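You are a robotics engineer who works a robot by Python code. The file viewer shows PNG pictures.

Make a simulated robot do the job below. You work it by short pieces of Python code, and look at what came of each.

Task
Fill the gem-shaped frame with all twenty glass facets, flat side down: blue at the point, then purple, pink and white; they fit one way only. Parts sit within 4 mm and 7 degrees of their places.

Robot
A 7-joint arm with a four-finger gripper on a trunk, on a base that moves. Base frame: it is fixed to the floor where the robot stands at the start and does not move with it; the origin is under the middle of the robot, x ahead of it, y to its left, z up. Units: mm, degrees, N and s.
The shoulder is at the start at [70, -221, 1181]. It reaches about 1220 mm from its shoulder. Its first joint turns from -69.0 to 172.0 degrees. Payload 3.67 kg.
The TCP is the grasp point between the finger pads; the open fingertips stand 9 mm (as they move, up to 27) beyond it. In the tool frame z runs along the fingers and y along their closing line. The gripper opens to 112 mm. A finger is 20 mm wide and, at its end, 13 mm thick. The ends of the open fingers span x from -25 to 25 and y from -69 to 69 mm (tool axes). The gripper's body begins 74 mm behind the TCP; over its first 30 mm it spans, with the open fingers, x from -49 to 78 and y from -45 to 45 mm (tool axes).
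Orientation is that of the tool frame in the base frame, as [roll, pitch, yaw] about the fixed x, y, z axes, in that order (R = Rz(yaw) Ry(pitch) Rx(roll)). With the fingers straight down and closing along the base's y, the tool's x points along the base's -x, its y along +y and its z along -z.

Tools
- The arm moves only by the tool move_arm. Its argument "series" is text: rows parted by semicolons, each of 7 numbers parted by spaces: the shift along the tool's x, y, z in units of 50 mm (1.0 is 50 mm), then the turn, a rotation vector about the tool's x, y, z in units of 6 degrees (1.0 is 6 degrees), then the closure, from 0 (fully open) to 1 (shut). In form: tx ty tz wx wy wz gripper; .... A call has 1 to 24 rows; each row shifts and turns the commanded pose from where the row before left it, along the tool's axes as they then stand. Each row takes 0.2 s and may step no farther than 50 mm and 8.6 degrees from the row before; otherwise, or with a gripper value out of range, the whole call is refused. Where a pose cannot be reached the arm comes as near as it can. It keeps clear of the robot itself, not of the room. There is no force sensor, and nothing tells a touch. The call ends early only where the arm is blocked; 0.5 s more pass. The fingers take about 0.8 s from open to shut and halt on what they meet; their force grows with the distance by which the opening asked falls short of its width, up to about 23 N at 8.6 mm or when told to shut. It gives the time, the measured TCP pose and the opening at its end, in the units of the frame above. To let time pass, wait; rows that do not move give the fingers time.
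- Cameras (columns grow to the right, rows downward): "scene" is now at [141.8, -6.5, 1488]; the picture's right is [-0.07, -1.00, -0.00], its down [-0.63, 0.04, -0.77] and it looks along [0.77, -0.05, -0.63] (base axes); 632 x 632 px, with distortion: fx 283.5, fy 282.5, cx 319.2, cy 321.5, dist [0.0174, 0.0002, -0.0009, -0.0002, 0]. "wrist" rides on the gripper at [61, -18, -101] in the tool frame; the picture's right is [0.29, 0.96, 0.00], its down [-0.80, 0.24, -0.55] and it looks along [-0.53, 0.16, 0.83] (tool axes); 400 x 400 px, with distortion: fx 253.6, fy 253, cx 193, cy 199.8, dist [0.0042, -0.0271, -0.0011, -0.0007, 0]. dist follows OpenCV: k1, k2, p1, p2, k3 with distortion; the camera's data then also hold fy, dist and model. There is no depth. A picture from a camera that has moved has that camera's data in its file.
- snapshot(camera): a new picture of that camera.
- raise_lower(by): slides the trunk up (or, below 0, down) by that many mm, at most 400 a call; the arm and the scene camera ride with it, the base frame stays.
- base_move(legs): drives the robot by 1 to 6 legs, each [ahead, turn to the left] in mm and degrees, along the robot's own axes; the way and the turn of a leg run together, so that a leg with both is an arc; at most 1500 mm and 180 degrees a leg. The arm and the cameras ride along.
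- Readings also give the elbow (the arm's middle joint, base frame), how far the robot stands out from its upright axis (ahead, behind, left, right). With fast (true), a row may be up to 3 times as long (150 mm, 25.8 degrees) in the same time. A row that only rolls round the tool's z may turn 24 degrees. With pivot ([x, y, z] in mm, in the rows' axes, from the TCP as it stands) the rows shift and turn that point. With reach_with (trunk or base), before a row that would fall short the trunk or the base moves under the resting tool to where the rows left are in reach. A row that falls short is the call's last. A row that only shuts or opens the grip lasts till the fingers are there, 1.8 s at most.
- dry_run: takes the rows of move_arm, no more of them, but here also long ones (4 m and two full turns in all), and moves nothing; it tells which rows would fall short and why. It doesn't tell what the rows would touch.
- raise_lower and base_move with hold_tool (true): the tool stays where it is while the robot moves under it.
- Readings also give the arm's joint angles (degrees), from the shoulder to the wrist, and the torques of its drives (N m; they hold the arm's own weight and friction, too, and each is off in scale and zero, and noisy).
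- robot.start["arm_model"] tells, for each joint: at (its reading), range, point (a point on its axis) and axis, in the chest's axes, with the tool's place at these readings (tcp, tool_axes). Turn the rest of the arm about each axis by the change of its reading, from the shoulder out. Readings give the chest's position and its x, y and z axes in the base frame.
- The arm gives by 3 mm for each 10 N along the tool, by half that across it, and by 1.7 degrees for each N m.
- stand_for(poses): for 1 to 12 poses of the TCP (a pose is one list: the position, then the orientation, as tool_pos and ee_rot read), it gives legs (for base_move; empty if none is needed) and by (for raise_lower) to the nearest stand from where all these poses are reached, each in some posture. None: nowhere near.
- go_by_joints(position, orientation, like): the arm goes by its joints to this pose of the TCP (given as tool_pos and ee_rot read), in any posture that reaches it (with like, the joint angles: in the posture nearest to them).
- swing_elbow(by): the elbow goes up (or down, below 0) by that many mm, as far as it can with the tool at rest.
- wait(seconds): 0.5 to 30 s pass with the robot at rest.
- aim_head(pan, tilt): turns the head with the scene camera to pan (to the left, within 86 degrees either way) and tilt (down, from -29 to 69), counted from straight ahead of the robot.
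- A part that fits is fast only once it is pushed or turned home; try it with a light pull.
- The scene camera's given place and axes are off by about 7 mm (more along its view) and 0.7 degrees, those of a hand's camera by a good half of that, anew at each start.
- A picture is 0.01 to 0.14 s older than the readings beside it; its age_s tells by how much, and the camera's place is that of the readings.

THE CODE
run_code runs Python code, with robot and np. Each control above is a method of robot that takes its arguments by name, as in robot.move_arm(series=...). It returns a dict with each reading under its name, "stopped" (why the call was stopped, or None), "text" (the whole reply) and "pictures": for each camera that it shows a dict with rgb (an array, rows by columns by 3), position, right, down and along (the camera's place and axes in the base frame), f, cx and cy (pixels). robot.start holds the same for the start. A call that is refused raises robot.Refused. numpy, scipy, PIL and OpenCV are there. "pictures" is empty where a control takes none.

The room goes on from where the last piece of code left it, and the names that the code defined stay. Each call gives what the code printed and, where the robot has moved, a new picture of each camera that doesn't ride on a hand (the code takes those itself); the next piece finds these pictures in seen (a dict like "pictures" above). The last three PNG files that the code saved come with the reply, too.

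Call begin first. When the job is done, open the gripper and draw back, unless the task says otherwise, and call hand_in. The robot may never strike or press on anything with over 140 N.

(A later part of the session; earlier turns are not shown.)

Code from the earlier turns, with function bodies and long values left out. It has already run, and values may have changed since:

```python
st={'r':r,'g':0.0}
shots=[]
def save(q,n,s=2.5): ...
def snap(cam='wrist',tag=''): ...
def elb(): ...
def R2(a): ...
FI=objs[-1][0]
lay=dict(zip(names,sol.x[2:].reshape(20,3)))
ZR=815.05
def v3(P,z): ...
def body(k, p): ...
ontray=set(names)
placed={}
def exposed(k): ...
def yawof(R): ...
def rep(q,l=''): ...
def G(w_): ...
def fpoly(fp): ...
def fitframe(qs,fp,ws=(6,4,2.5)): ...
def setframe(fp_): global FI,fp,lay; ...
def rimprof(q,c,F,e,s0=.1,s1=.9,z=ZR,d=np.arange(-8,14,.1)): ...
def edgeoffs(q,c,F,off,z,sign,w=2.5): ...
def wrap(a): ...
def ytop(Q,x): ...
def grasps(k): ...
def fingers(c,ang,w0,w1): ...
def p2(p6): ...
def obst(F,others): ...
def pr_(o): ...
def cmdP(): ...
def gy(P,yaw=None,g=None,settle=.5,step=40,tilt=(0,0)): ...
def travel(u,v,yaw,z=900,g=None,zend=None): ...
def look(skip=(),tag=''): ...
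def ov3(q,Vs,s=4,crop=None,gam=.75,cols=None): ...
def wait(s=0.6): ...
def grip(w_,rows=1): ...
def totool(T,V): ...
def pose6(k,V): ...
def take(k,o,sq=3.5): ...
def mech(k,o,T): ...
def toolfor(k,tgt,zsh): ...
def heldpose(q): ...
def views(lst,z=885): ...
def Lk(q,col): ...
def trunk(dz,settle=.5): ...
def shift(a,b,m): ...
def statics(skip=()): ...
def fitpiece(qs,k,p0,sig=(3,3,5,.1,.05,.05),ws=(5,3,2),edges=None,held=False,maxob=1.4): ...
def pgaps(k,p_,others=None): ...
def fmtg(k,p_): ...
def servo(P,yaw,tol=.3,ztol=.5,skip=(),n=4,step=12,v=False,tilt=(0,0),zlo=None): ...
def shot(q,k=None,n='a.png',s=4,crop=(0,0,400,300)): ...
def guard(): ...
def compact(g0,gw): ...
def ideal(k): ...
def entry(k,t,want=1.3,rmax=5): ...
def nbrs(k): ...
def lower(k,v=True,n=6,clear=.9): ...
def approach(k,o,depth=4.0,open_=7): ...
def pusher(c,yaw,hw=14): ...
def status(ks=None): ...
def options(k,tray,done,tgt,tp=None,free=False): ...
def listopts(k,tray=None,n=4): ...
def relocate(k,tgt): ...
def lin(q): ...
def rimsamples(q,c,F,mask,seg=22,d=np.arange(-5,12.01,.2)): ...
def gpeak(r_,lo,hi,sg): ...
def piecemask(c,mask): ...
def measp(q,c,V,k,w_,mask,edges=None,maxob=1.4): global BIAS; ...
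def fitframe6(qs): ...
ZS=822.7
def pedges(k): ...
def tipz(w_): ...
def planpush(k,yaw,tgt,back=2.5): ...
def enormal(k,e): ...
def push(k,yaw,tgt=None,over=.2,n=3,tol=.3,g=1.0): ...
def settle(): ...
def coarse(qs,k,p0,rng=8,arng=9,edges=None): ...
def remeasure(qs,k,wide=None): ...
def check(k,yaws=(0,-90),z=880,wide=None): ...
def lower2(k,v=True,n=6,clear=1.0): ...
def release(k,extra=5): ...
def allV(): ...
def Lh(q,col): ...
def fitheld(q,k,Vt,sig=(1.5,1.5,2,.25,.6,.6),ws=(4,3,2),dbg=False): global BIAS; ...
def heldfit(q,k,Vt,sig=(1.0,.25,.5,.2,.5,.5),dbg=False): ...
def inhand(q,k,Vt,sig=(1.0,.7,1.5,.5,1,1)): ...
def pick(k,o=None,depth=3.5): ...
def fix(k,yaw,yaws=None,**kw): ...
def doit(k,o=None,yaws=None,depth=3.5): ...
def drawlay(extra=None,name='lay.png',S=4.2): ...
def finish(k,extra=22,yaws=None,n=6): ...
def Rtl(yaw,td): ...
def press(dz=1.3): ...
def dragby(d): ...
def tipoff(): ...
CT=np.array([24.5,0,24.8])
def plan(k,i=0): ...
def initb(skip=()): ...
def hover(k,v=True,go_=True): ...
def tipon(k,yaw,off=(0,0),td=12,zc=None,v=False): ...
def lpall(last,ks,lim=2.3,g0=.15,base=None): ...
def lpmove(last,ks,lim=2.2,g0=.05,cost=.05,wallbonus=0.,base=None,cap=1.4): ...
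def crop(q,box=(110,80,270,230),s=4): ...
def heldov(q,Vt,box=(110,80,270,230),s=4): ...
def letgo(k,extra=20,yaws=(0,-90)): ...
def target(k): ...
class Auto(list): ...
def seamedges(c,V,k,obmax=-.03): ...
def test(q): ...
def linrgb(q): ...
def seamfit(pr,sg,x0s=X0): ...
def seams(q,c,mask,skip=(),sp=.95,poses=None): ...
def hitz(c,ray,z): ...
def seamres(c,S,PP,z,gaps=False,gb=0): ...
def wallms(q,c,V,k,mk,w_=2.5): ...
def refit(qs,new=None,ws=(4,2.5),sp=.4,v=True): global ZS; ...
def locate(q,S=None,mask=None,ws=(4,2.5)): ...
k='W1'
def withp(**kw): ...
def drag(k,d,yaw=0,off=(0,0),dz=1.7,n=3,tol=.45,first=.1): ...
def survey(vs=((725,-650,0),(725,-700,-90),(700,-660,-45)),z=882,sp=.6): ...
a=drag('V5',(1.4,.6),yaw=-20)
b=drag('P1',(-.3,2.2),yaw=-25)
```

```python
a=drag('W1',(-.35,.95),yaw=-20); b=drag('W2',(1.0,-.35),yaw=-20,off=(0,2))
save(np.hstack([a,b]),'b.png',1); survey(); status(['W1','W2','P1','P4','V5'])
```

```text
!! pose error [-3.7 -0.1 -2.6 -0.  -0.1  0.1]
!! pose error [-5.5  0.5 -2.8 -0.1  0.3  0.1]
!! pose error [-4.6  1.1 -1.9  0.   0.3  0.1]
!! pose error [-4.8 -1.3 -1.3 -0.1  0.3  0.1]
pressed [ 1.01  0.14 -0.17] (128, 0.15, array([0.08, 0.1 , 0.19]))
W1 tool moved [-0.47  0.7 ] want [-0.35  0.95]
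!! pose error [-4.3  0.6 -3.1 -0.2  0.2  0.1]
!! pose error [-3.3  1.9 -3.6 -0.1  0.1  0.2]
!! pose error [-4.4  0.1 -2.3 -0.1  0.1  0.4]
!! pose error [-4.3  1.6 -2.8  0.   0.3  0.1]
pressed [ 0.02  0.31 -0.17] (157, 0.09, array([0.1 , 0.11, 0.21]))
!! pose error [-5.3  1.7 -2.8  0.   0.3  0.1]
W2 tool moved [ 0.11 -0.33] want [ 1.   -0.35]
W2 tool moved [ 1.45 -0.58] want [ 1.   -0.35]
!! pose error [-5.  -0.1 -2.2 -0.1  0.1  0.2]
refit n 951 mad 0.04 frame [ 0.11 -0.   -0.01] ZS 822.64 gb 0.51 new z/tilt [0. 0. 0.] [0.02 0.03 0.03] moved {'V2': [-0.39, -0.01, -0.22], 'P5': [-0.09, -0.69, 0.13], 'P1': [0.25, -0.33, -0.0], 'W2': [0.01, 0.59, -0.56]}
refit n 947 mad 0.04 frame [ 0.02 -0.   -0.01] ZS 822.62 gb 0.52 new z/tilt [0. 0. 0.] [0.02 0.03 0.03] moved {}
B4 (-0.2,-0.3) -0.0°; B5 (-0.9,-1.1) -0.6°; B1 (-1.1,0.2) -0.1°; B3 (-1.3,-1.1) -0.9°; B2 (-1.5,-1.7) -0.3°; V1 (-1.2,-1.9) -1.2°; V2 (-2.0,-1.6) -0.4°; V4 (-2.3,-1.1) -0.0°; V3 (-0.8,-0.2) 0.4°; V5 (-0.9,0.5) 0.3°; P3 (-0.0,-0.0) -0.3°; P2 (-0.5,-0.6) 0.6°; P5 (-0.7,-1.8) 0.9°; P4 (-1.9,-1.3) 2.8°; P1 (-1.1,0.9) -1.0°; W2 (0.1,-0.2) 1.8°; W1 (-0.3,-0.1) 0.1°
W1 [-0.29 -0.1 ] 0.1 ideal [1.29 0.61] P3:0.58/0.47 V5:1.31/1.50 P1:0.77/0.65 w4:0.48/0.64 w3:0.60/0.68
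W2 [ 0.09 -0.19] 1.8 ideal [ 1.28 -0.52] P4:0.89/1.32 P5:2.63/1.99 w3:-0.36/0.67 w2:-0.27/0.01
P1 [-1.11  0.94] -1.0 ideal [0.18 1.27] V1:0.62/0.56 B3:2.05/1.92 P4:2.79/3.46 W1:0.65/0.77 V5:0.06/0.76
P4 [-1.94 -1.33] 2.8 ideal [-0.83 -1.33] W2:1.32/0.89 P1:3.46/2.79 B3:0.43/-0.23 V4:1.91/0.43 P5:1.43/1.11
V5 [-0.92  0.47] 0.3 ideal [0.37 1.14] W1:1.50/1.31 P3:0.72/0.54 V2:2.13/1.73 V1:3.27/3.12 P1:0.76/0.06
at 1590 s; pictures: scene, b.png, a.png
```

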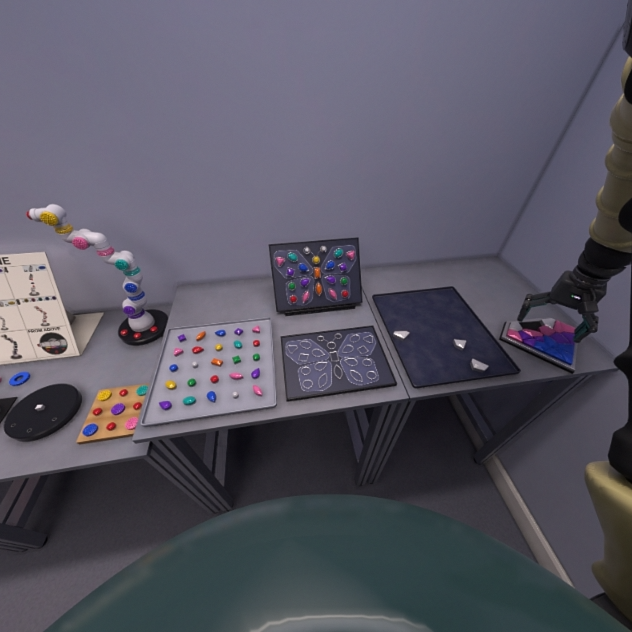

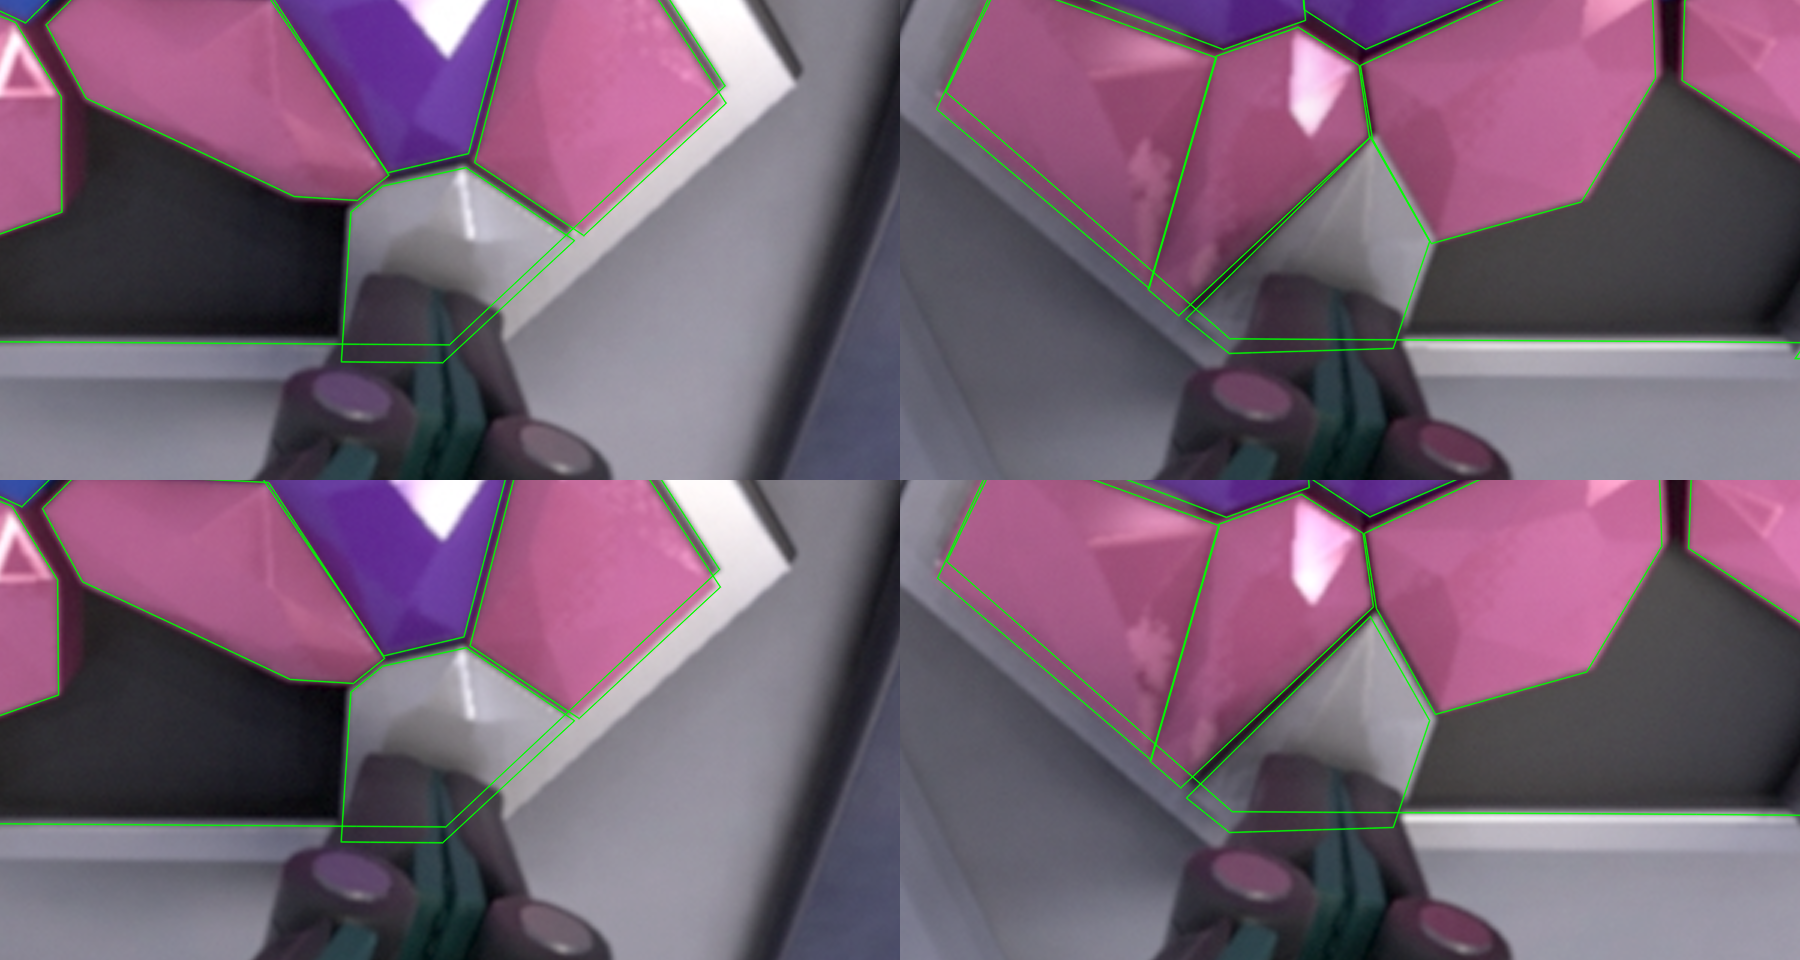

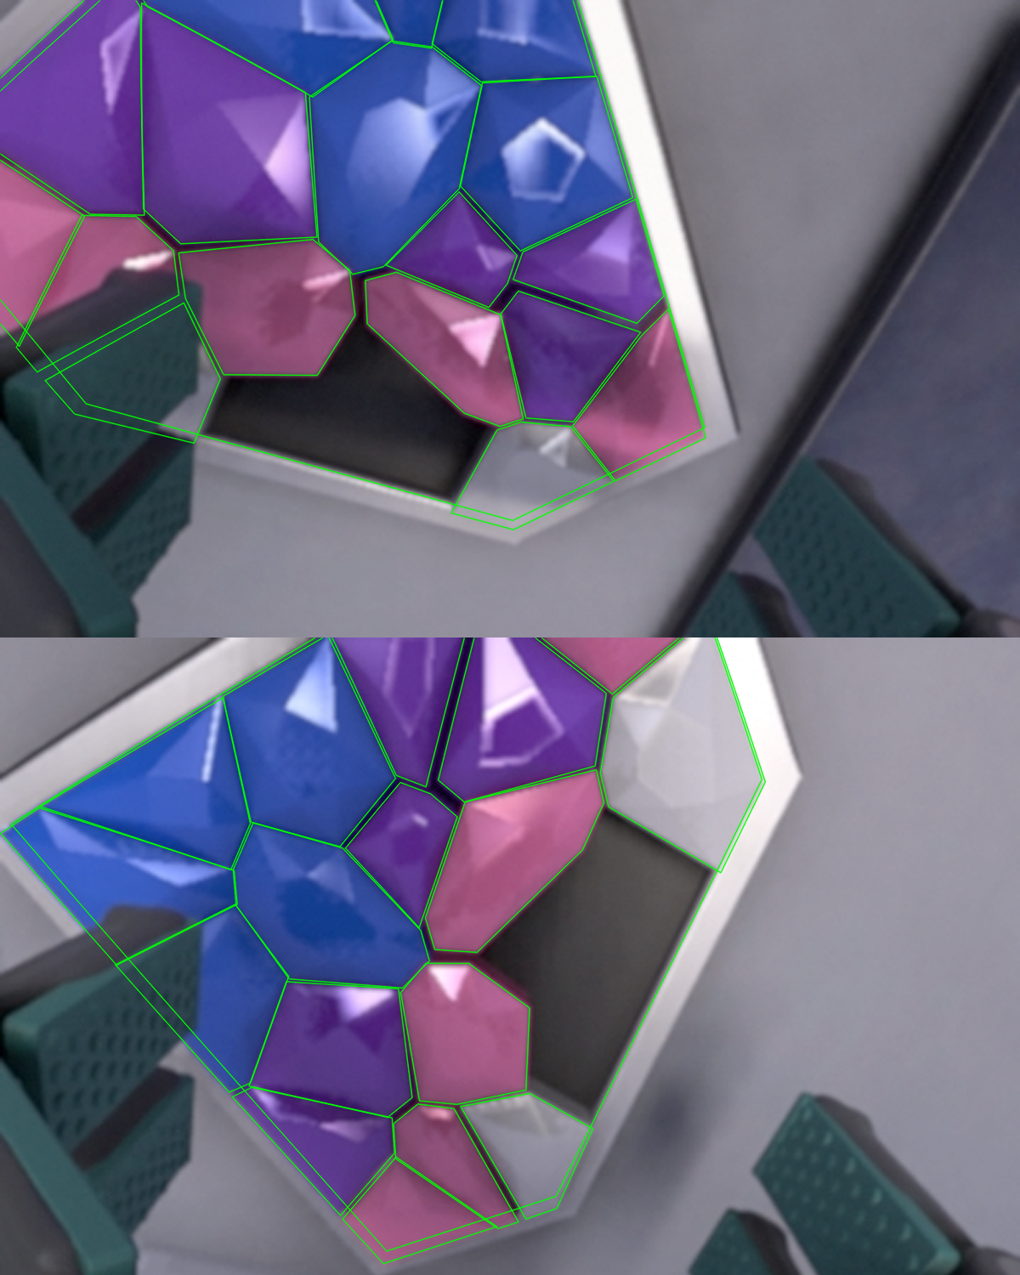

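```python
for last in ('W3','W4','W5'): print('  ',last,lpall(last,['W3','W4','W5']))
print(lpall('W3',['W3','W5'])); print(lpall('W5',['W3','W5']))
k='W5'; st['fen']={}; st['force']={k:lay[k]+[-.7,0,0]}; o=plan(k,0)
k='W3'; st['force'][k]=lay[k]+[-.7,0,0]; t,en=target(k); print((en-lay[k]).round(2),fmtg(k,en))
```

```text
W3 (np.float64(0.8717554269626094), {'W3': [-0.75, -0.18, 0.33], 'W4': [-0.07, -1.18, 0.52], 'W5': [0.2, -0.33, -0.14]})
   W4 (np.float64(1.4945255502362682), {'W3': [0.26, 0.12, -0.44], 'W4': [-0.57, 0.07, -0.25], 'W5': [0.2, -0.33, -0.14]})
   W5 (np.float64(0.8239154825739556), {'W3': [-1.4, 0.66, 0.33], 'W4': [-1.09, 1.4, 0.52], 'W5': [-0.45, 0.56, -0.14]})
(np.float64(0.8717554269626094), {'W3': [-0.75, -0.18, 0.33], 'W5': [0.2, -0.33, -0.14]})
(np.float64(0.8239154825739556), {'W3': [-1.4, 0.66, 0.33], 'W5': [-0.45, 0.56, -0.14]})
   W5 e 3 pad w 26.9 m 10.3 pm 4.0 span 39.2 off 0.4 cl 20.0 tin -13.8 h 14.0 y0 45.8 y1 88.8 sc 9.7
   W5 e 3 pad w 26.9 m 10.3 pm 4.0 span 39.2 off 0.4 cl 20.0 tin -13.8 h 14.0 y0 -134.2 y1 -91.2 sc 9.6
   W5 e 2 pad w 37.8 m 9.0 pm 9.0 span 19.6 off 8.4 cl 17.4 tin -18.0 h 14.0 y0 -59.9 y1 -16.9 sc 8.8
   W5 e 0 gap w 32.1 m 9.3 pm 5.0 span 19.7 off -1.9 cl 20.0 tin -8.7 h 14.0 y0 -13.9 y1 29.2 sc 8.2
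target [-0.7  0.   0. ] P4:1.58/2.90 W2:0.25/1.06 w3:1.01/1.10
entry [-0.97  1.27  0.  ] P4:1.65/2.97 W2:1.40/2.20 w3:1.32/1.41
[-0.78 -0.8  -0.01] W1:1.21/1.64 P1:1.18/1.12 w3:1.19/1.16
at 1590 s; pictures: lay.png
```

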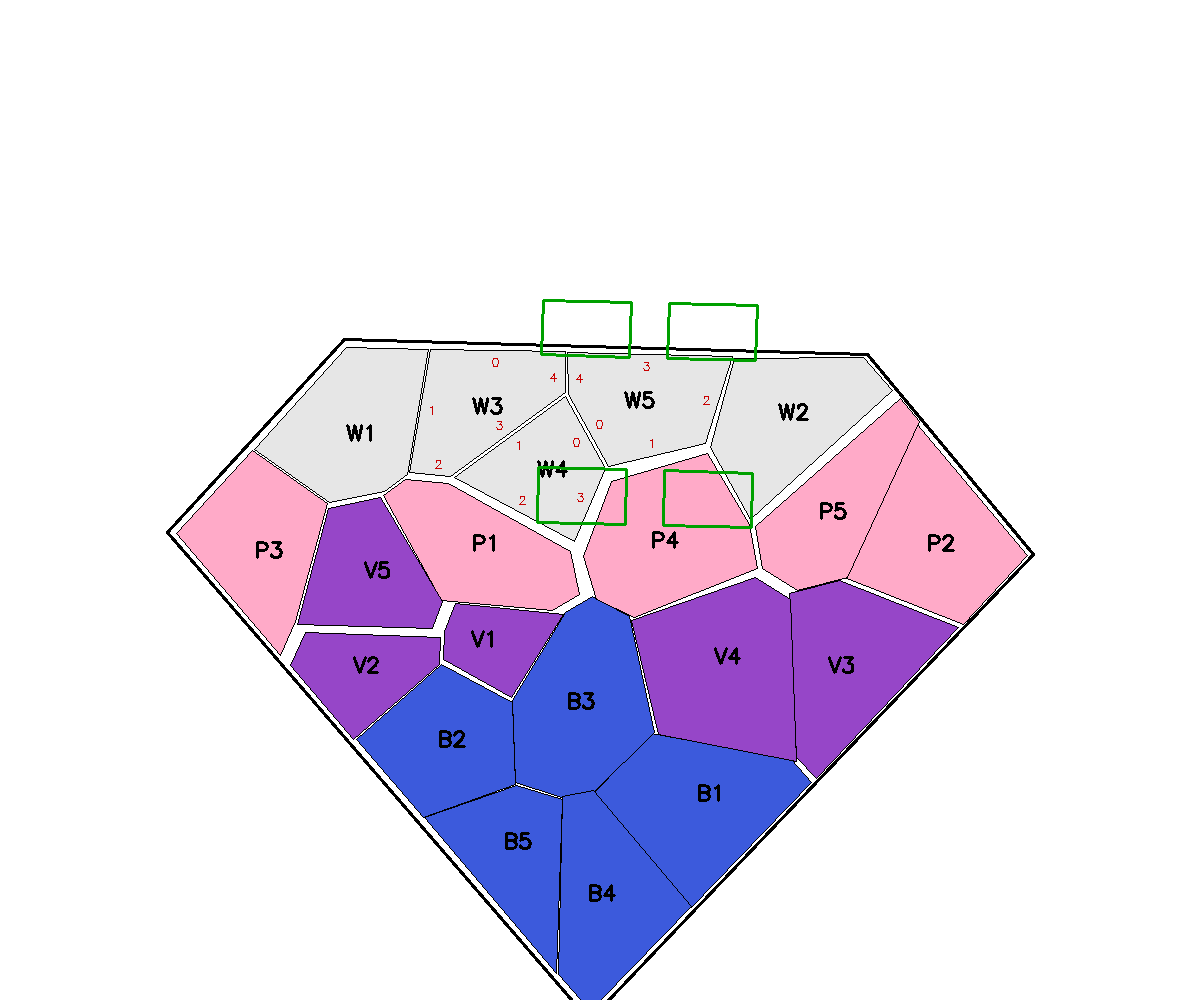

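```python
k='W3'; st['fen']={k:lay[k]+[-.6,-1.2,np.radians(-.5)]}; t,en=target(k); print(fmtg(k,en)); o=options(k,ontray,{j:p2(v) for j,v in placed.items()},t)[0]
pick(k,o); qh=shots[-1]; q=hover(k,v=True); print('elbow',elb().round(0))
save(np.hstack([heldov(qh,st['held'][1],(110,70,270,240)),heldov(q,st['held'][1],(110,70,270,240))]),'a.png',1)
save(ov3(q,allV()+[body(k,heldpose(q))],3,(0,0,400,300)),'b.png',.8)
```

```text
W1:1.57/2.01 P1:1.40/1.34 w3:1.00/0.96
   W3 e 3 pad w 27.2 m 14.0 pm 4.0 span 33.7 off -7.0 cl 20.0 tin -10.6 h 14.0 y0 85.3 y1 -54.4 sc 9.2
!! pose error [-3.   0.1 -3.6 -0.1  0.1  0. ]
!! pose error [-3.9  1.3 -3.6 -0.2  0.1 -0.1]
W3 moved [ 0.17  0.8  -0.12] 62 0.05 | !! pose error [-4.8 -0.7 -4.1 -0.2  0.1 -0.1]
!! pose error [-3.   0.  -3.4 -0.2  0.1 -0.1]
!! pose error [-4.1 -0.2 -3.4 -0.1  0.1 -0.1]
at grasp [-0.07 -0.41  0.13] (0, 0)
closed w 27.2 of 27.2 shift [ 0.52 -0.1   0.09] 67 0.07 [0.06 0.07 0.24]
!! pose error [-4.1  0.  -3.4 -0.1  0.1 -0.1]
lifted w 27.2 slip [ 0.25 -0.09 -0.53 -0.26 -0.71  0.54] 46 0.24 [0.18 0.12 0.38 0.45 0.87 0.78] shoulder z in tool 23.29
in hand vs grasp model [ 0.12  0.08 -0.39 -0.07 -0.27  0.28] 45 0.28 [0.1  0.09 0.29] | at closing [-0.05  0.17  0.03]
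target [-0.6 -1.2] W1:1.57/2.01 P1:1.40/1.34 w3:1.00/0.96 | entry [-0.6 -1.2] W1:1.57/2.01 P1:1.40/1.34 w3:1.00/0.96
!! pose error [-4.  -1.4 -2.8 -0.2  0.1  0.3]
!! pose error [-4.  -1.8 -2.2 -0.2  0.1  0.3]
bias [4.86 0.91 3.16]
!! pose error [-3.9  0.5 -2.8 -0.2 -0.  -0.1]
   servo [ 755.5 -666.1  862.7] [-0.06  0.24  0.39] -0.27 n 67 mad 0.12 [0.06 0.11 0.24]
slip [-1.    0.63 -0.25  0.04 -0.68 -0.49] 55 {'P4': 7, 'P1': 21, 'seams': 39} w 27.2
elbow [ 592. -333. 1392.]
at 1615 s; pictures: scene, h.png, a.png, b.png
```

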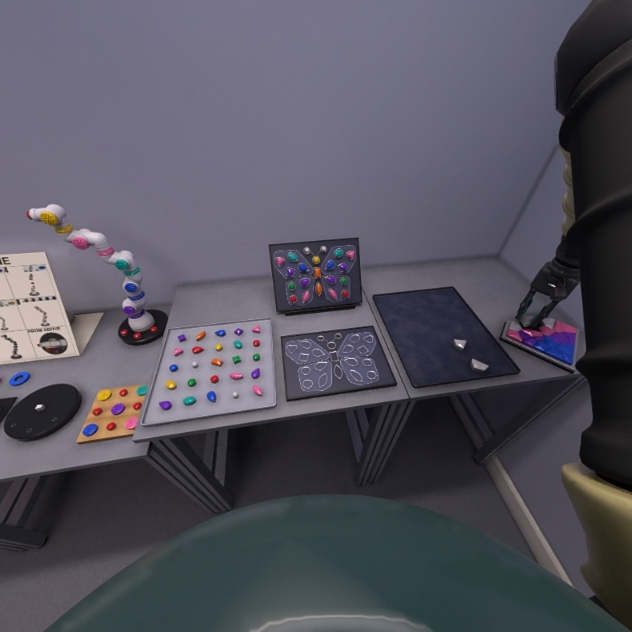

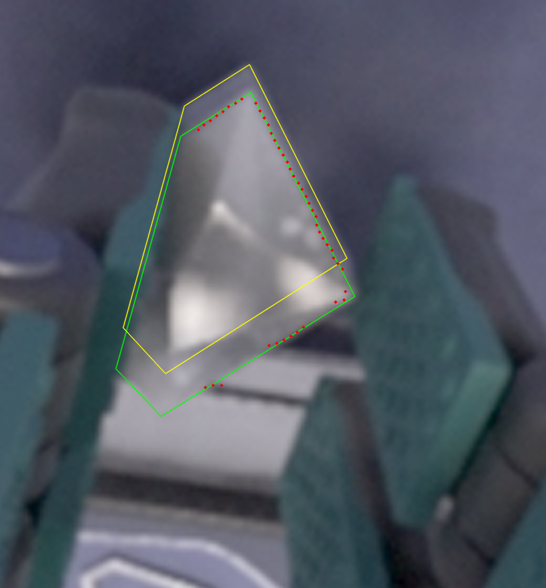

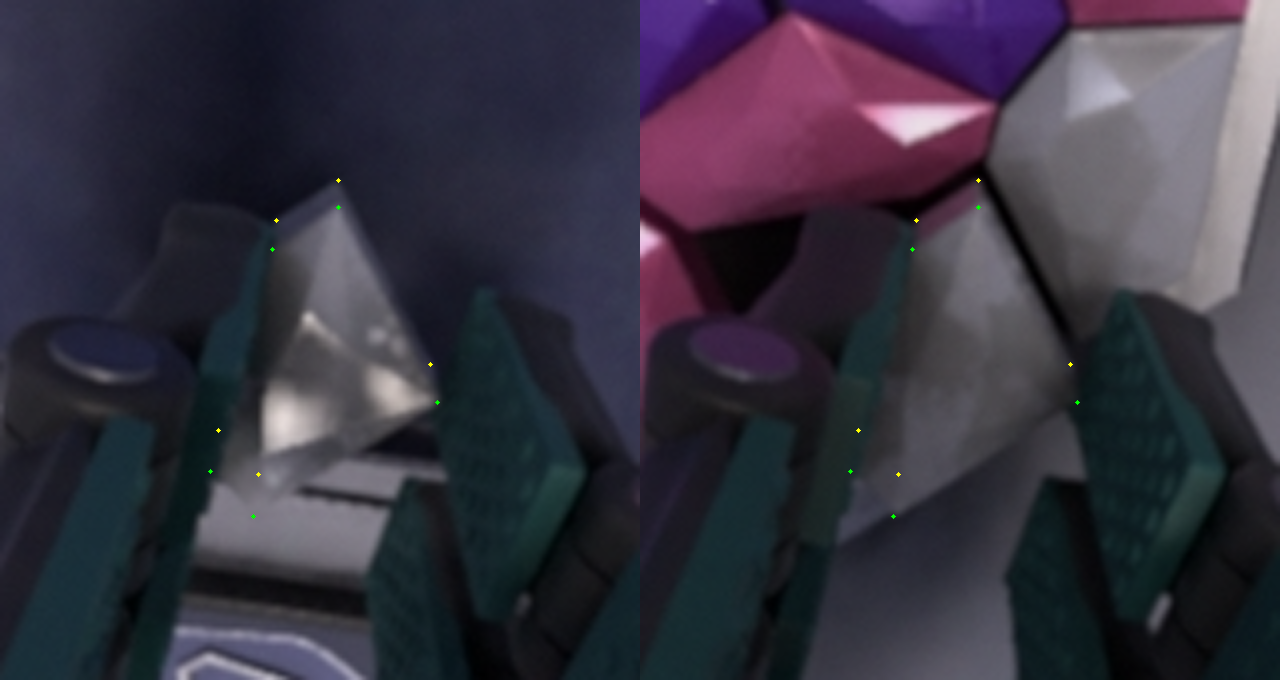

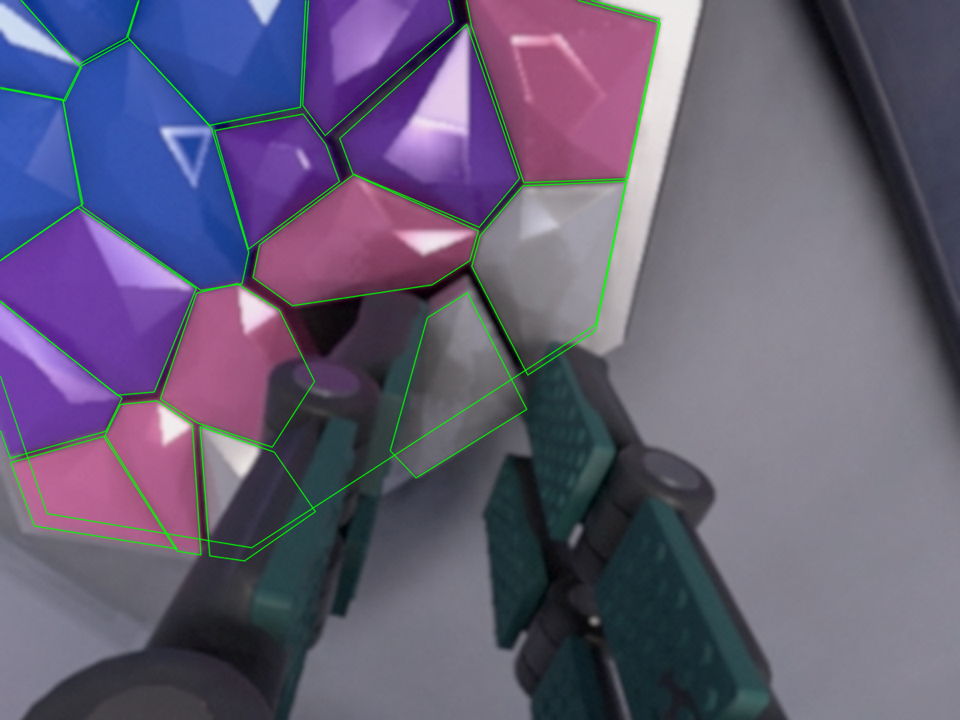

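```python
q0=shots[-1]; q,ok=lower2(k,n=5); print(ok)
save(np.hstack([heldov(q0,st['held'][1],(110,70,270,240)),heldov(q,st['held'][1],(110,70,270,240))]),'a.png',1)
```

```text
obstacle 14 drop 7.2
!! pose error [-4.2 -0.6 -2.5 -0.   0.   0.2]
   servo [ 755.5 -666.1  859. ] [0.4  0.12 0.62] 0.24 n 61 mad 0.15 [0.07 0.11 0.24]
!! pose error [-4.4 -0.9 -1.4 -0.1  0.1 -0. ]
in mouth [ 0.17 -0.08  0.77] slip [-0.19  0.12  0.8  -0.31 -0.38  0.46] W1:1.55/2.10 P1:1.58/1.56 w3:0.93/0.77
True
at 1618 s; pictures: scene, a.png
```

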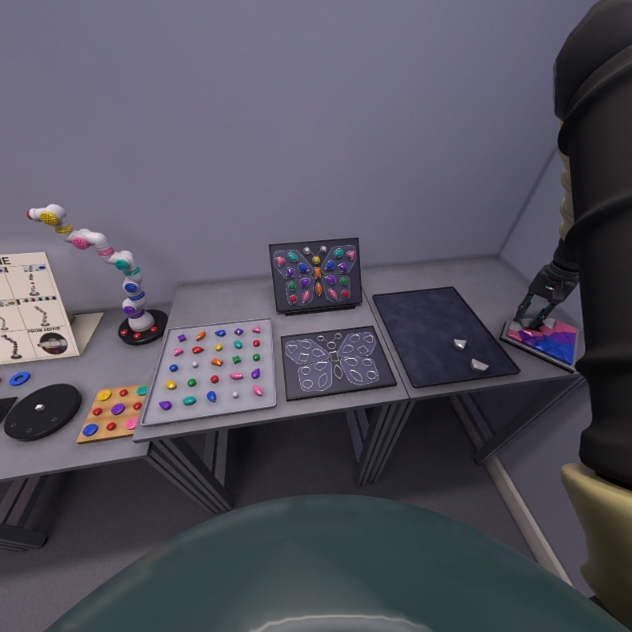

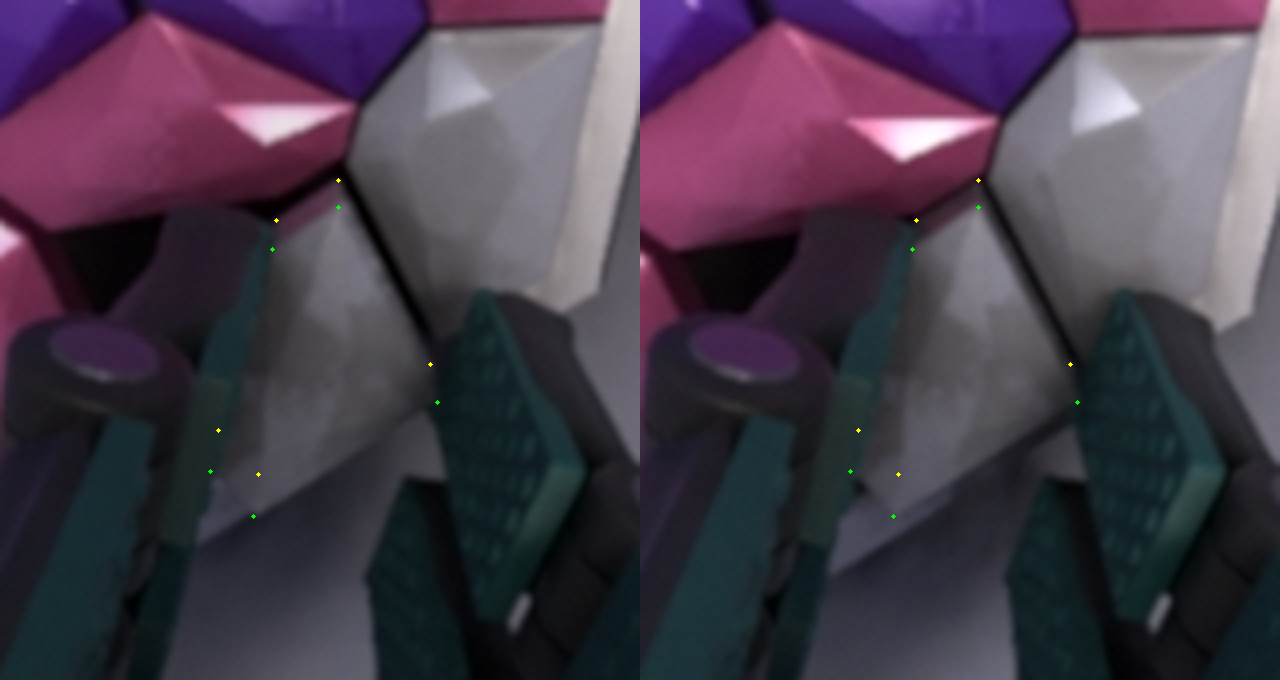

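```python
letgo(k,yaws=(-90,0))
```

```text
tool at opening [ 0.67 -0.04 -0.22]
!! pose error [-4.3  0.7 -2.1 -0.2 -0.  -0. ]
   W3 moved [-3.82 -3.68 -9.04] 64
refit n 604 mad 0.06 frame [ 0.03 -0.   -0.  ] ZS 822.60 gb 0.56 new z/tilt [-0.1   0.89  0.69] [0.56 1.83 2.44] moved {'W3': [0.06, -0.06, 0.18]}
W3 off nominal [-4.24 -5.02] -9.58 deg W1:3.07/8.23 P1:-0.31/1.28 w3:7.85/2.76
W3 [-4.24 -5.02] -9.6 ideal [-2.47 -4.73] W1:3.07/8.23 P1:-0.31/1.28 w3:7.85/2.76
W1 [-0.22 -0.18] 0.1 ideal [1.35 0.53] P3:0.57/0.49 V5:1.43/1.64 P1:1.03/0.95 W3:8.23/3.07 w4:0.50/0.64 w3:0.55/0.62
P1 [-1.31  0.83] -0.6 ideal [-0.03  1.16] V1:0.41/0.30 B3:1.56/1.47 P4:2.73/3.30 W3:1.28/-0.31 W1:0.95/1.03 V5:0.12/0.67
[(3, -143), (4, -90)]
at 1627 s; pictures: scene, b.png, a.png
```

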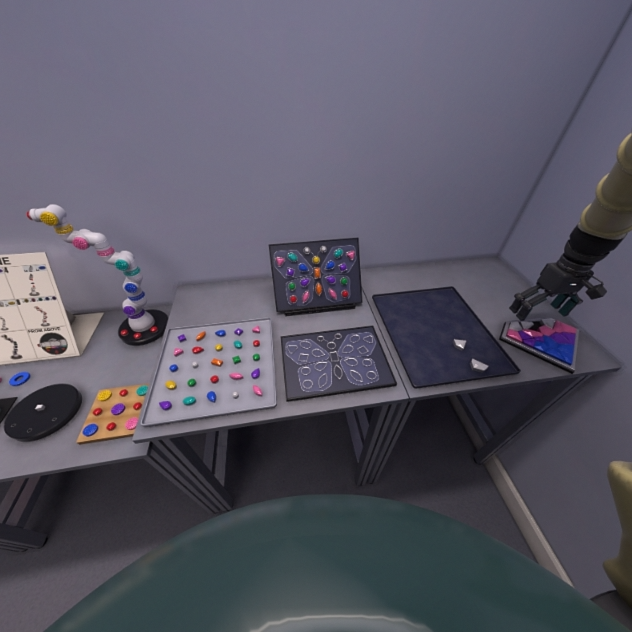

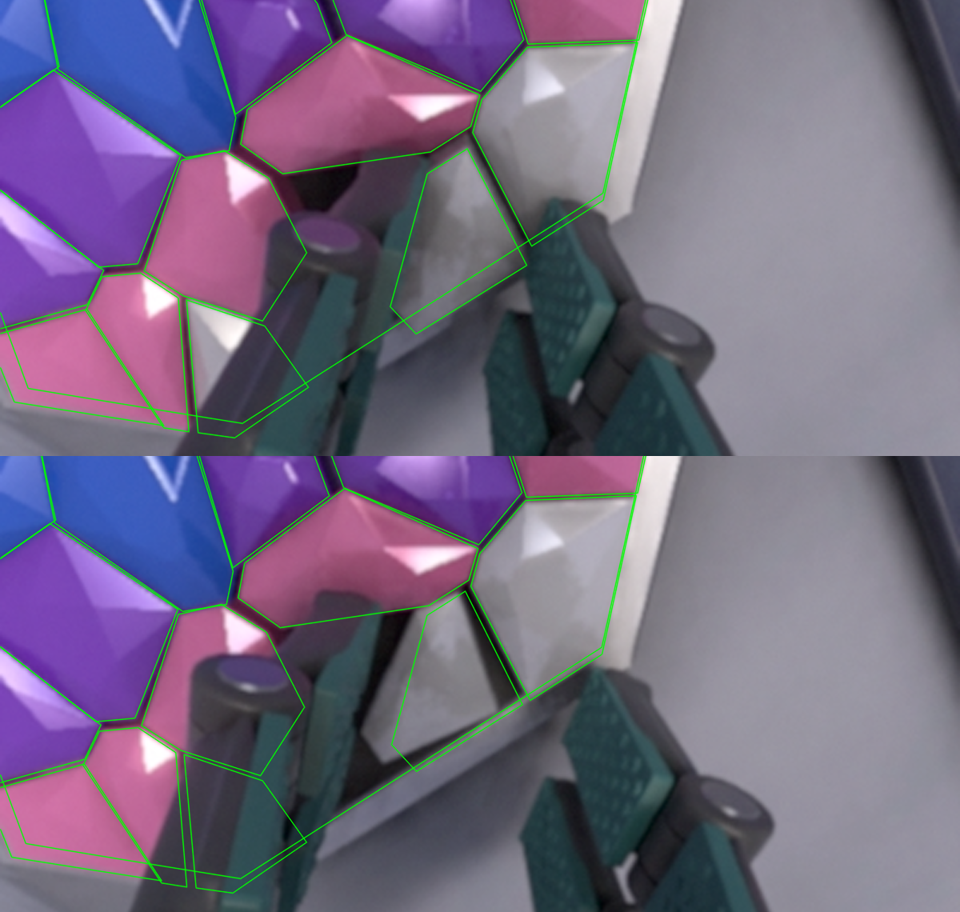

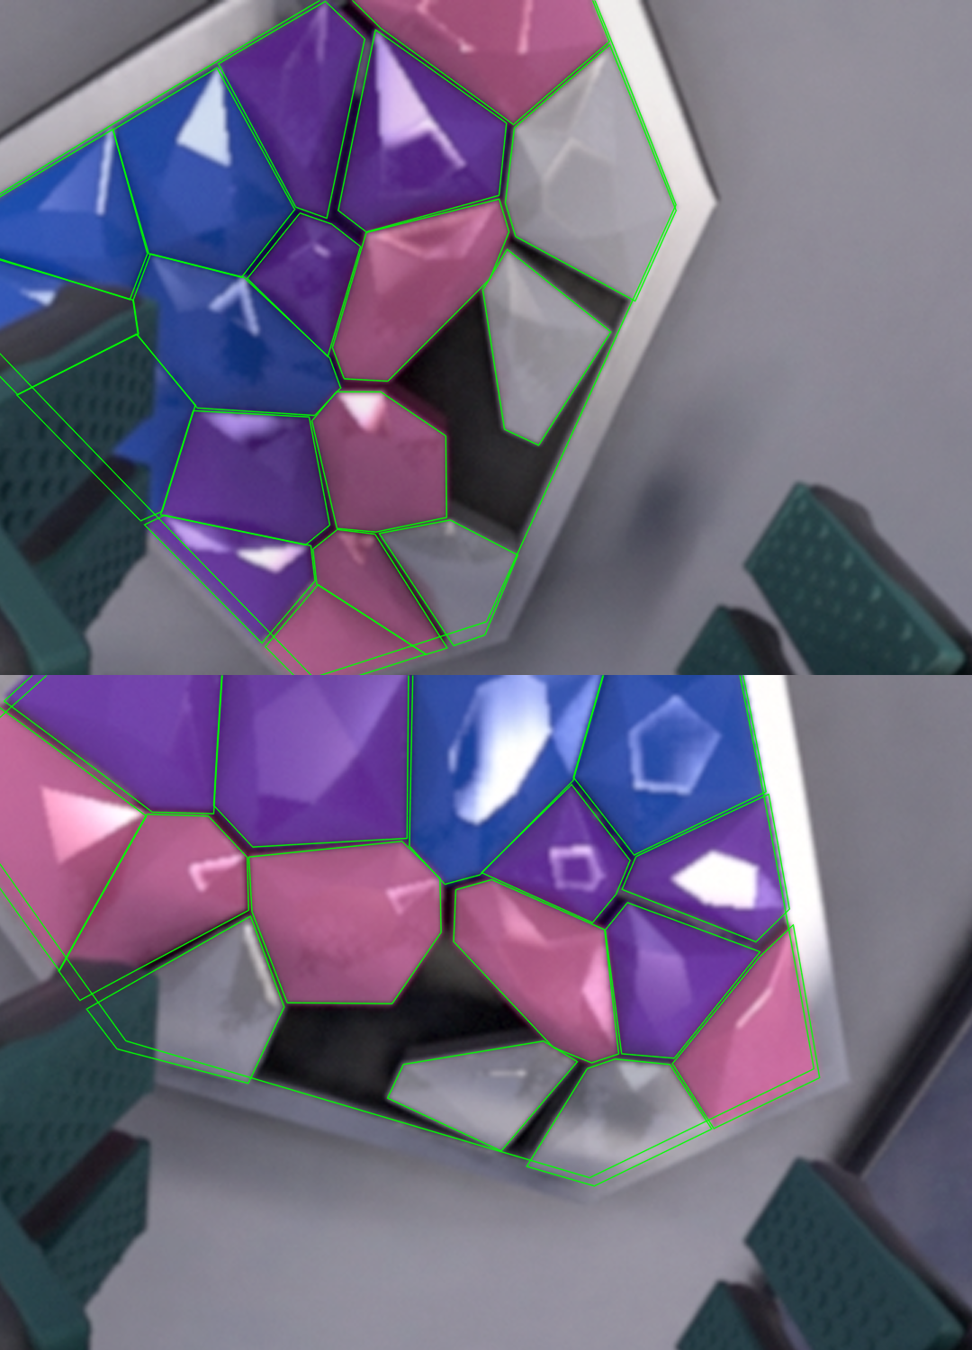

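```python
def dragto(k,tgt,yaw,off=(0,0),nst=2,dz=1.9,td=12):
    """draw and turn facet k (tgt: u,v,deg) with the tip edge pressed on its table"""
    tipon(k,yaw,off); D=st['dr']; q=press(dz); ims=[ov3(q,allV(),3,(60,40,360,200))]; p0=placed[k].copy()
    R0,_=Rtl(yaw,td); c0=cmdP()+R0@CT; T0=q['T']; s0=T0[0]+T0[1]@CT; rel=s0[:2]-p0[:2]
    for i in range(1,nst+1):
        f=i/nst; da=wrap(tgt[2]-p0[2])*f; d=(tgt[:2]-p0[:2])*f+R2(np.radians(da))@rel-rel
        R,tl=Rtl(yaw+da,td); gy(c0+np.r_[d,0]-R@CT,yaw+da+st['by'],tilt=tl,step=1.5); D['yaw']=yaw+da; D['tl']=tl
        q=look((k,)); s=q['T'][0]+q['T'][1]@CT; pe=p0+np.r_[(s-s0)[:2]-(R2(np.radians(da))@rel-rel),da,0,0,0]
        x,r,sd_=fitpiece(q,k,pe,sig=(1.5,1.5,3,.05,.05,.05),ws=(4,2.5),edges=exposed(k)) if exposed(k) else (pe,[],np.ones(6))
        print(' tip moved',(s-s0).round(2),'expected',(pe-tgt6(tgt))[:3].round(2),'seen',(x-tgt6(tgt))[:3].round(2),len(r),sd_[:3].round(2)); D['x']=x
        old=placed[k]; placed[k]=np.r_[x[:3],ZS,0,0]; ims.append(ov3(q,allV(),3,(60,40,360,200)))
    return ims
def tgt6(t): return np.r_[t[:3],0,0,0]
k='W3'; tg=np.r_[lay[k][:2]+[-.6,-.5],np.degrees(lay[k][2])]
ims=dragto(k,tg,28); save(np.vstack(ims),'b.png',.9)
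```

```text
!! pose error [-4.5  0.7 -3.  -0.2  0.1 -0.1]
!! pose error [-4.9 -2.  -3.3 -0.1  0.2 -0.1]
!! pose error [-4.2 -0.8 -1.5 -0.   0.2 -0.1]
!! pose error [-3.4 -2.4 -3.1 -0.   0.2 -0.1]
!! pose error [-4.7  0.5 -1.5 -0.1  0.3  0. ]
pressed [-0.4   0.72 -0.29] (149, 0.11, array([0.06, 0.05, 0.16]))
 tip moved [ 2.55  2.26 -0.  ] expected [-1.04 -2.21 -4.79] seen [-1.52 -2.16 -4.95] 41 [0.08 0.1  0.3 ]
 tip moved [4.03 4.99 0.04] expected [0.5  0.57 0.  ] seen [ 0.03  0.6  -0.44] 41 [0.09 0.09 0.3 ]
at 1637 s; pictures: scene, b.png
```

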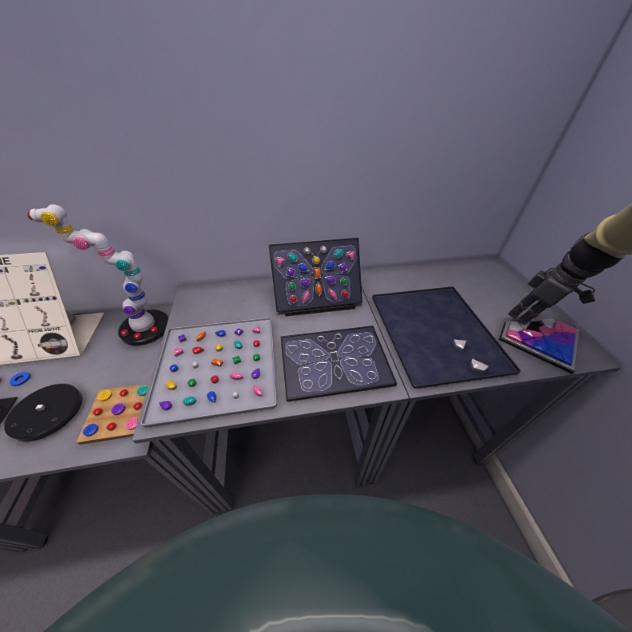

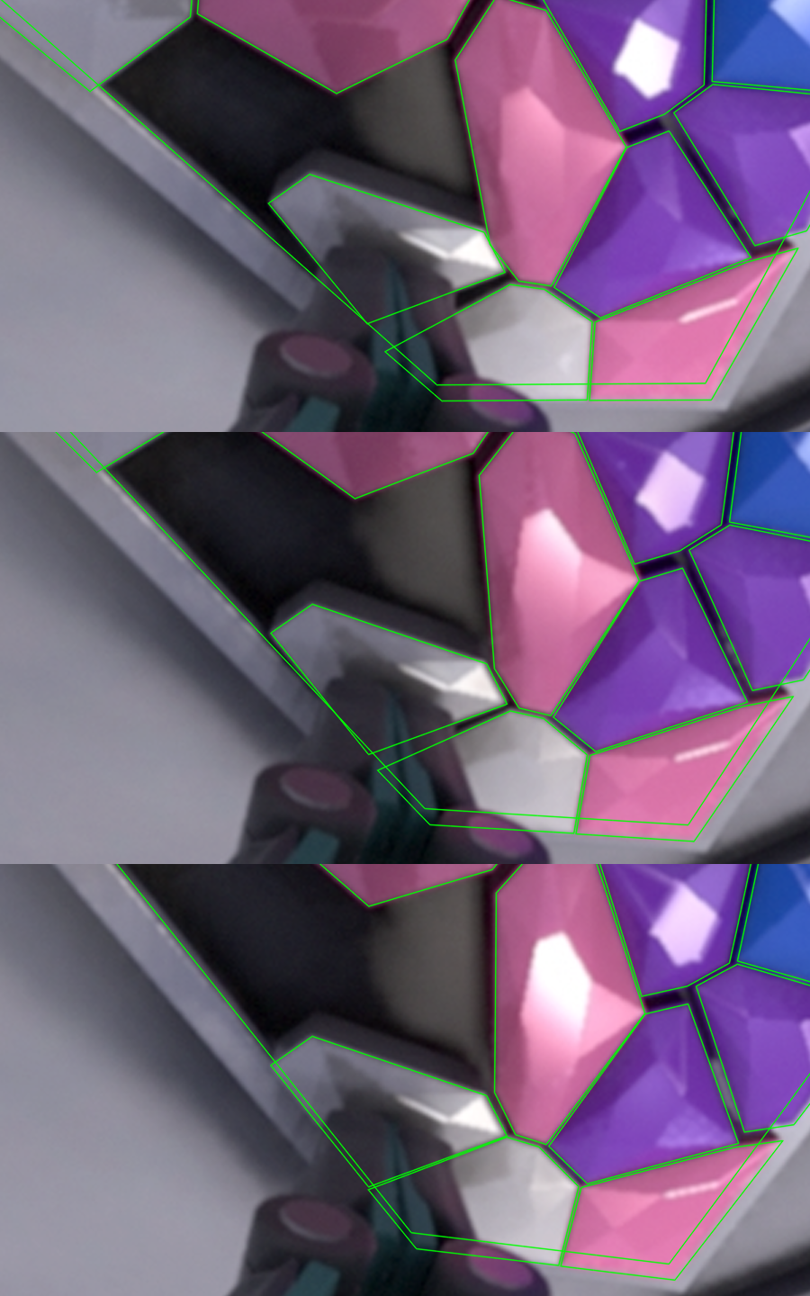

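```python
D=st['dr']; gy(cmdP()+[.15,.85,0],D['yaw']+st['by'],tilt=D['tl'],step=1.2); q=look((k,))
x,r,sd_=fitpiece(q,k,placed[k]+[0,.5,0,0,0,0],sig=(1.5,1.5,3,.05,.05,.05),ws=(4,2.5),edges=exposed(k)); print((x[:2]-lay[k][:2]).round(2),x[2]-np.degrees(lay[k][2])); D['x']=x; tipoff()
survey(((735,-660,0),(735,-715,-90),(735,-690,-20))); status(['W3','W1','W2','P4'])
print(lpall('W5',['W5'])); print(lpmove('W5',['W2','W3','W1'],cap=2)); print(lpall('W4',['W5','W4']))
```

```text
!! pose error [-5.5  0.7 -1.8 -0.5  0.3 -0.1]
[-1.02  0.92] -0.3837043849479187
!! pose error [-4.1 -0.2 -2.9 -0.1  0.1  0.4]
!! pose error [-4.   0.7 -2.9 -0.2 -0.2  0.3]
!! pose error [-3.6 -0.9 -3.1 -0.3 -0.2  0.1]
refit n 1020 mad 0.06 frame [ 0.17 -0.    0.01] ZS 822.58 gb 0.60 new z/tilt [0. 0. 0.] [0.02 0.03 0.03] moved {'P5': [-0.14, -0.54, 0.13], 'W1': [-0.25, 0.39, 0.26]}
refit n 1022 mad 0.06 frame [ 0.05 -0.    0.  ] ZS 822.56 gb 0.61 new z/tilt [0. 0. 0.] [0.02 0.03 0.03] moved {}
B4 (-0.4,-0.2) -0.1°; B5 (-1.1,-1.2) -0.7°; B1 (-1.2,0.2) -0.2°; B3 (-1.5,-1.1) -0.9°; B2 (-1.6,-1.8) -0.7°; V1 (-1.4,-1.9) -0.9°; V2 (-2.2,-2.0) -0.7°; V4 (-2.4,-0.9) -0.2°; V3 (-1.1,-0.2) -0.2°; V5 (-1.3,0.5) 0.3°; P3 (-0.1,-0.2) 0.3°; P2 (-0.5,-0.4) 0.3°; P5 (-1.0,-1.7) 0.5°; P4 (-2.1,-1.4) 2.7°; P1 (-1.7,0.8) -0.3°; W2 (-0.1,-0.1) 2.0°; W1 (-0.7,0.2) 0.4°; W3 (-1.1,1.1) -0.4°
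W3 [-1.14  1.07] -0.4 ideal [0.63 1.36] W1:-0.34/0.21 P1:1.38/1.44 w3:1.59/1.58
W1 [-0.71  0.24] 0.4 ideal [0.86 0.95] P3:-0.06/-0.07 V5:1.38/1.51 P1:1.27/1.20 W3:0.21/-0.34 w4:0.46/0.77 w3:0.95/1.13
W2 [-0.14 -0.09] 2.0 ideal [ 1.05 -0.41] P4:0.83/1.13 P5:2.84/1.79 w3:-0.18/0.95 w2:-0.08/0.23
P4 [-2.13 -1.36] 2.7 ideal [-1.02 -1.36] W2:1.13/0.83 P1:3.26/2.75 B3:0.43/-0.21 V4:1.77/0.28 P5:1.25/0.90
(np.float64(0.899628401669777), {'W5': [-0.52, 0.73, -0.14]})
(np.float64(1.5), {'W2': [-0.91, -0.75], 'W3': [-0.0, 0.37], 'W1': [0.23, 0.33]}, array([-1.12,  0.51, -0.14]))
(np.float64(1.619062345579397), {'W5': [0.2, -0.26, -0.14], 'W4': [-1.3, -0.12, -0.26]})
at 1652 s; pictures: scene, a.png
```

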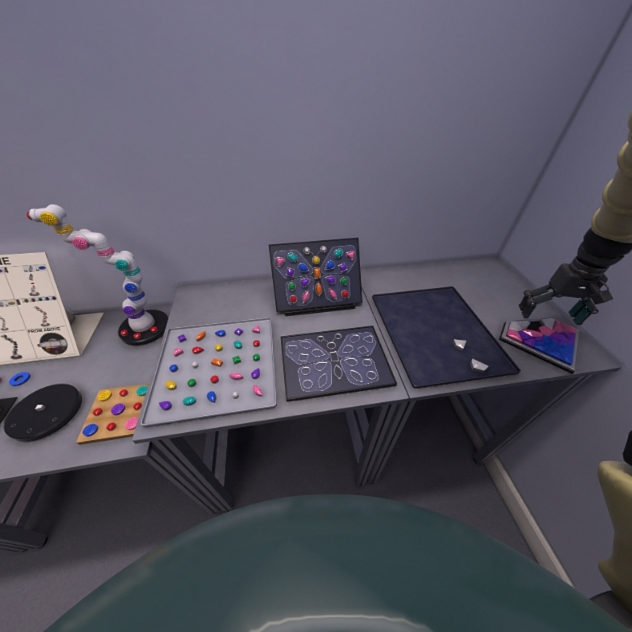

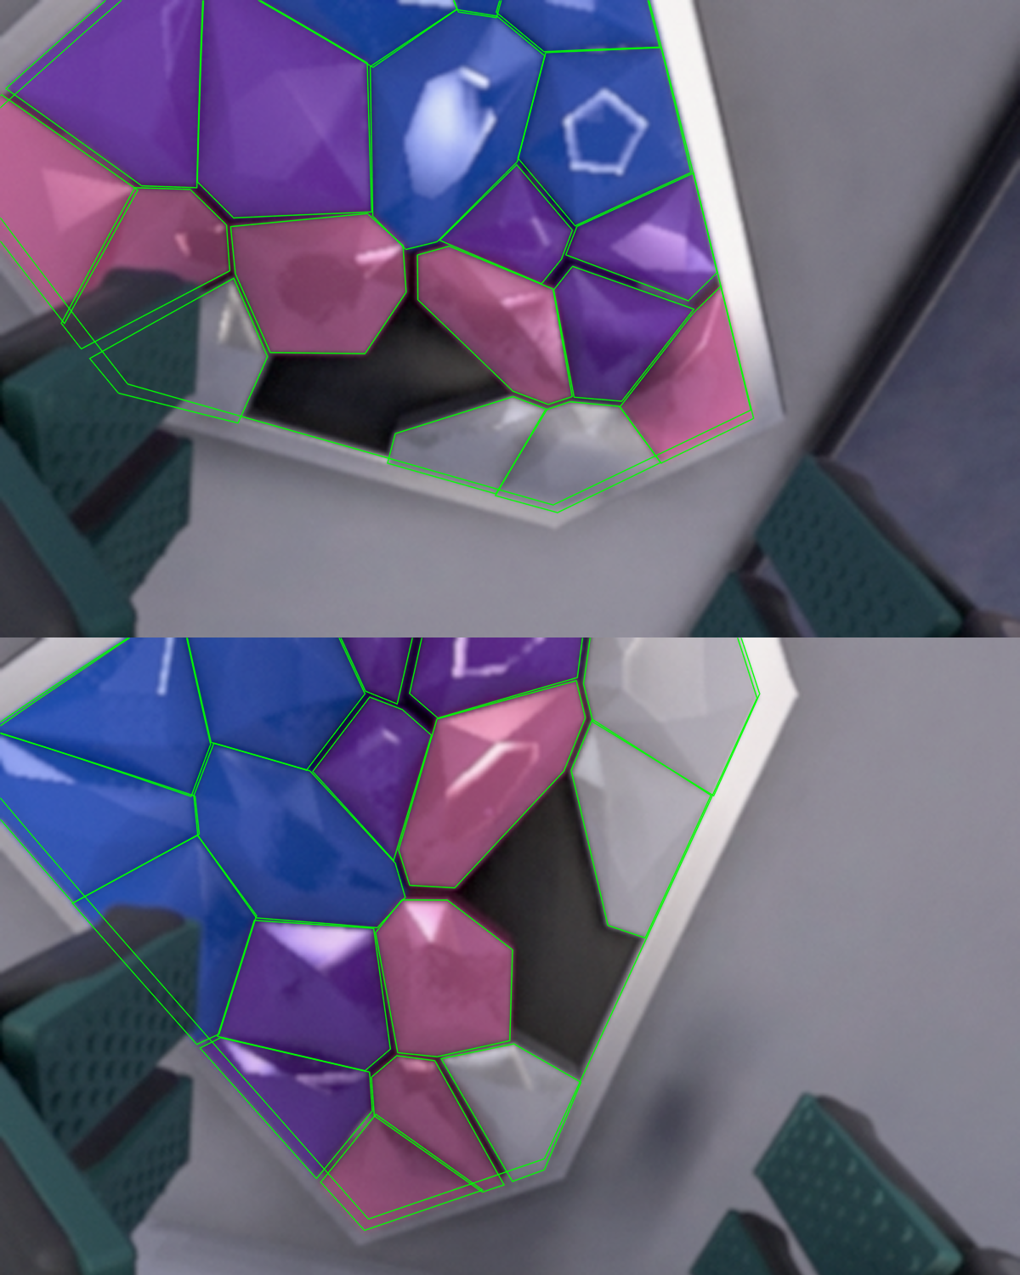

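```python
k='W2'; tg=np.r_[lay[k][:2]+[-1.1,-.9],np.degrees(lay[k][2])+.3]; print(fmtg(k,p2(tg)))
ims=dragto(k,tg,-30,off=(0,1),nst=1); save(np.vstack(ims),'b.png',.9)
```

```text
P4:0.57/1.46 P5:0.91/1.19 w3:1.27/1.51 w2:0.23/0.24
!! pose error [-3.8 -1.4 -2.2  0.1  0.2  0.1]
!! pose error [-4.3  0.5 -1.3  0.1  0.2  0.1]
!! pose error [-3.9  0.5 -3.1  0.1  0.2  0.1]
pressed [ 0.48 -0.31  0.03] (145, 0.05, array([0.09, 0.09, 0.21]))
 tip moved [-1.    0.32  0.19] expected [-0.06  1.14 -0.  ] seen [-0.05  1.18  0.02] 18 [1.44 0.43 0.69]
at 1661 s; pictures: scene, b.png
```

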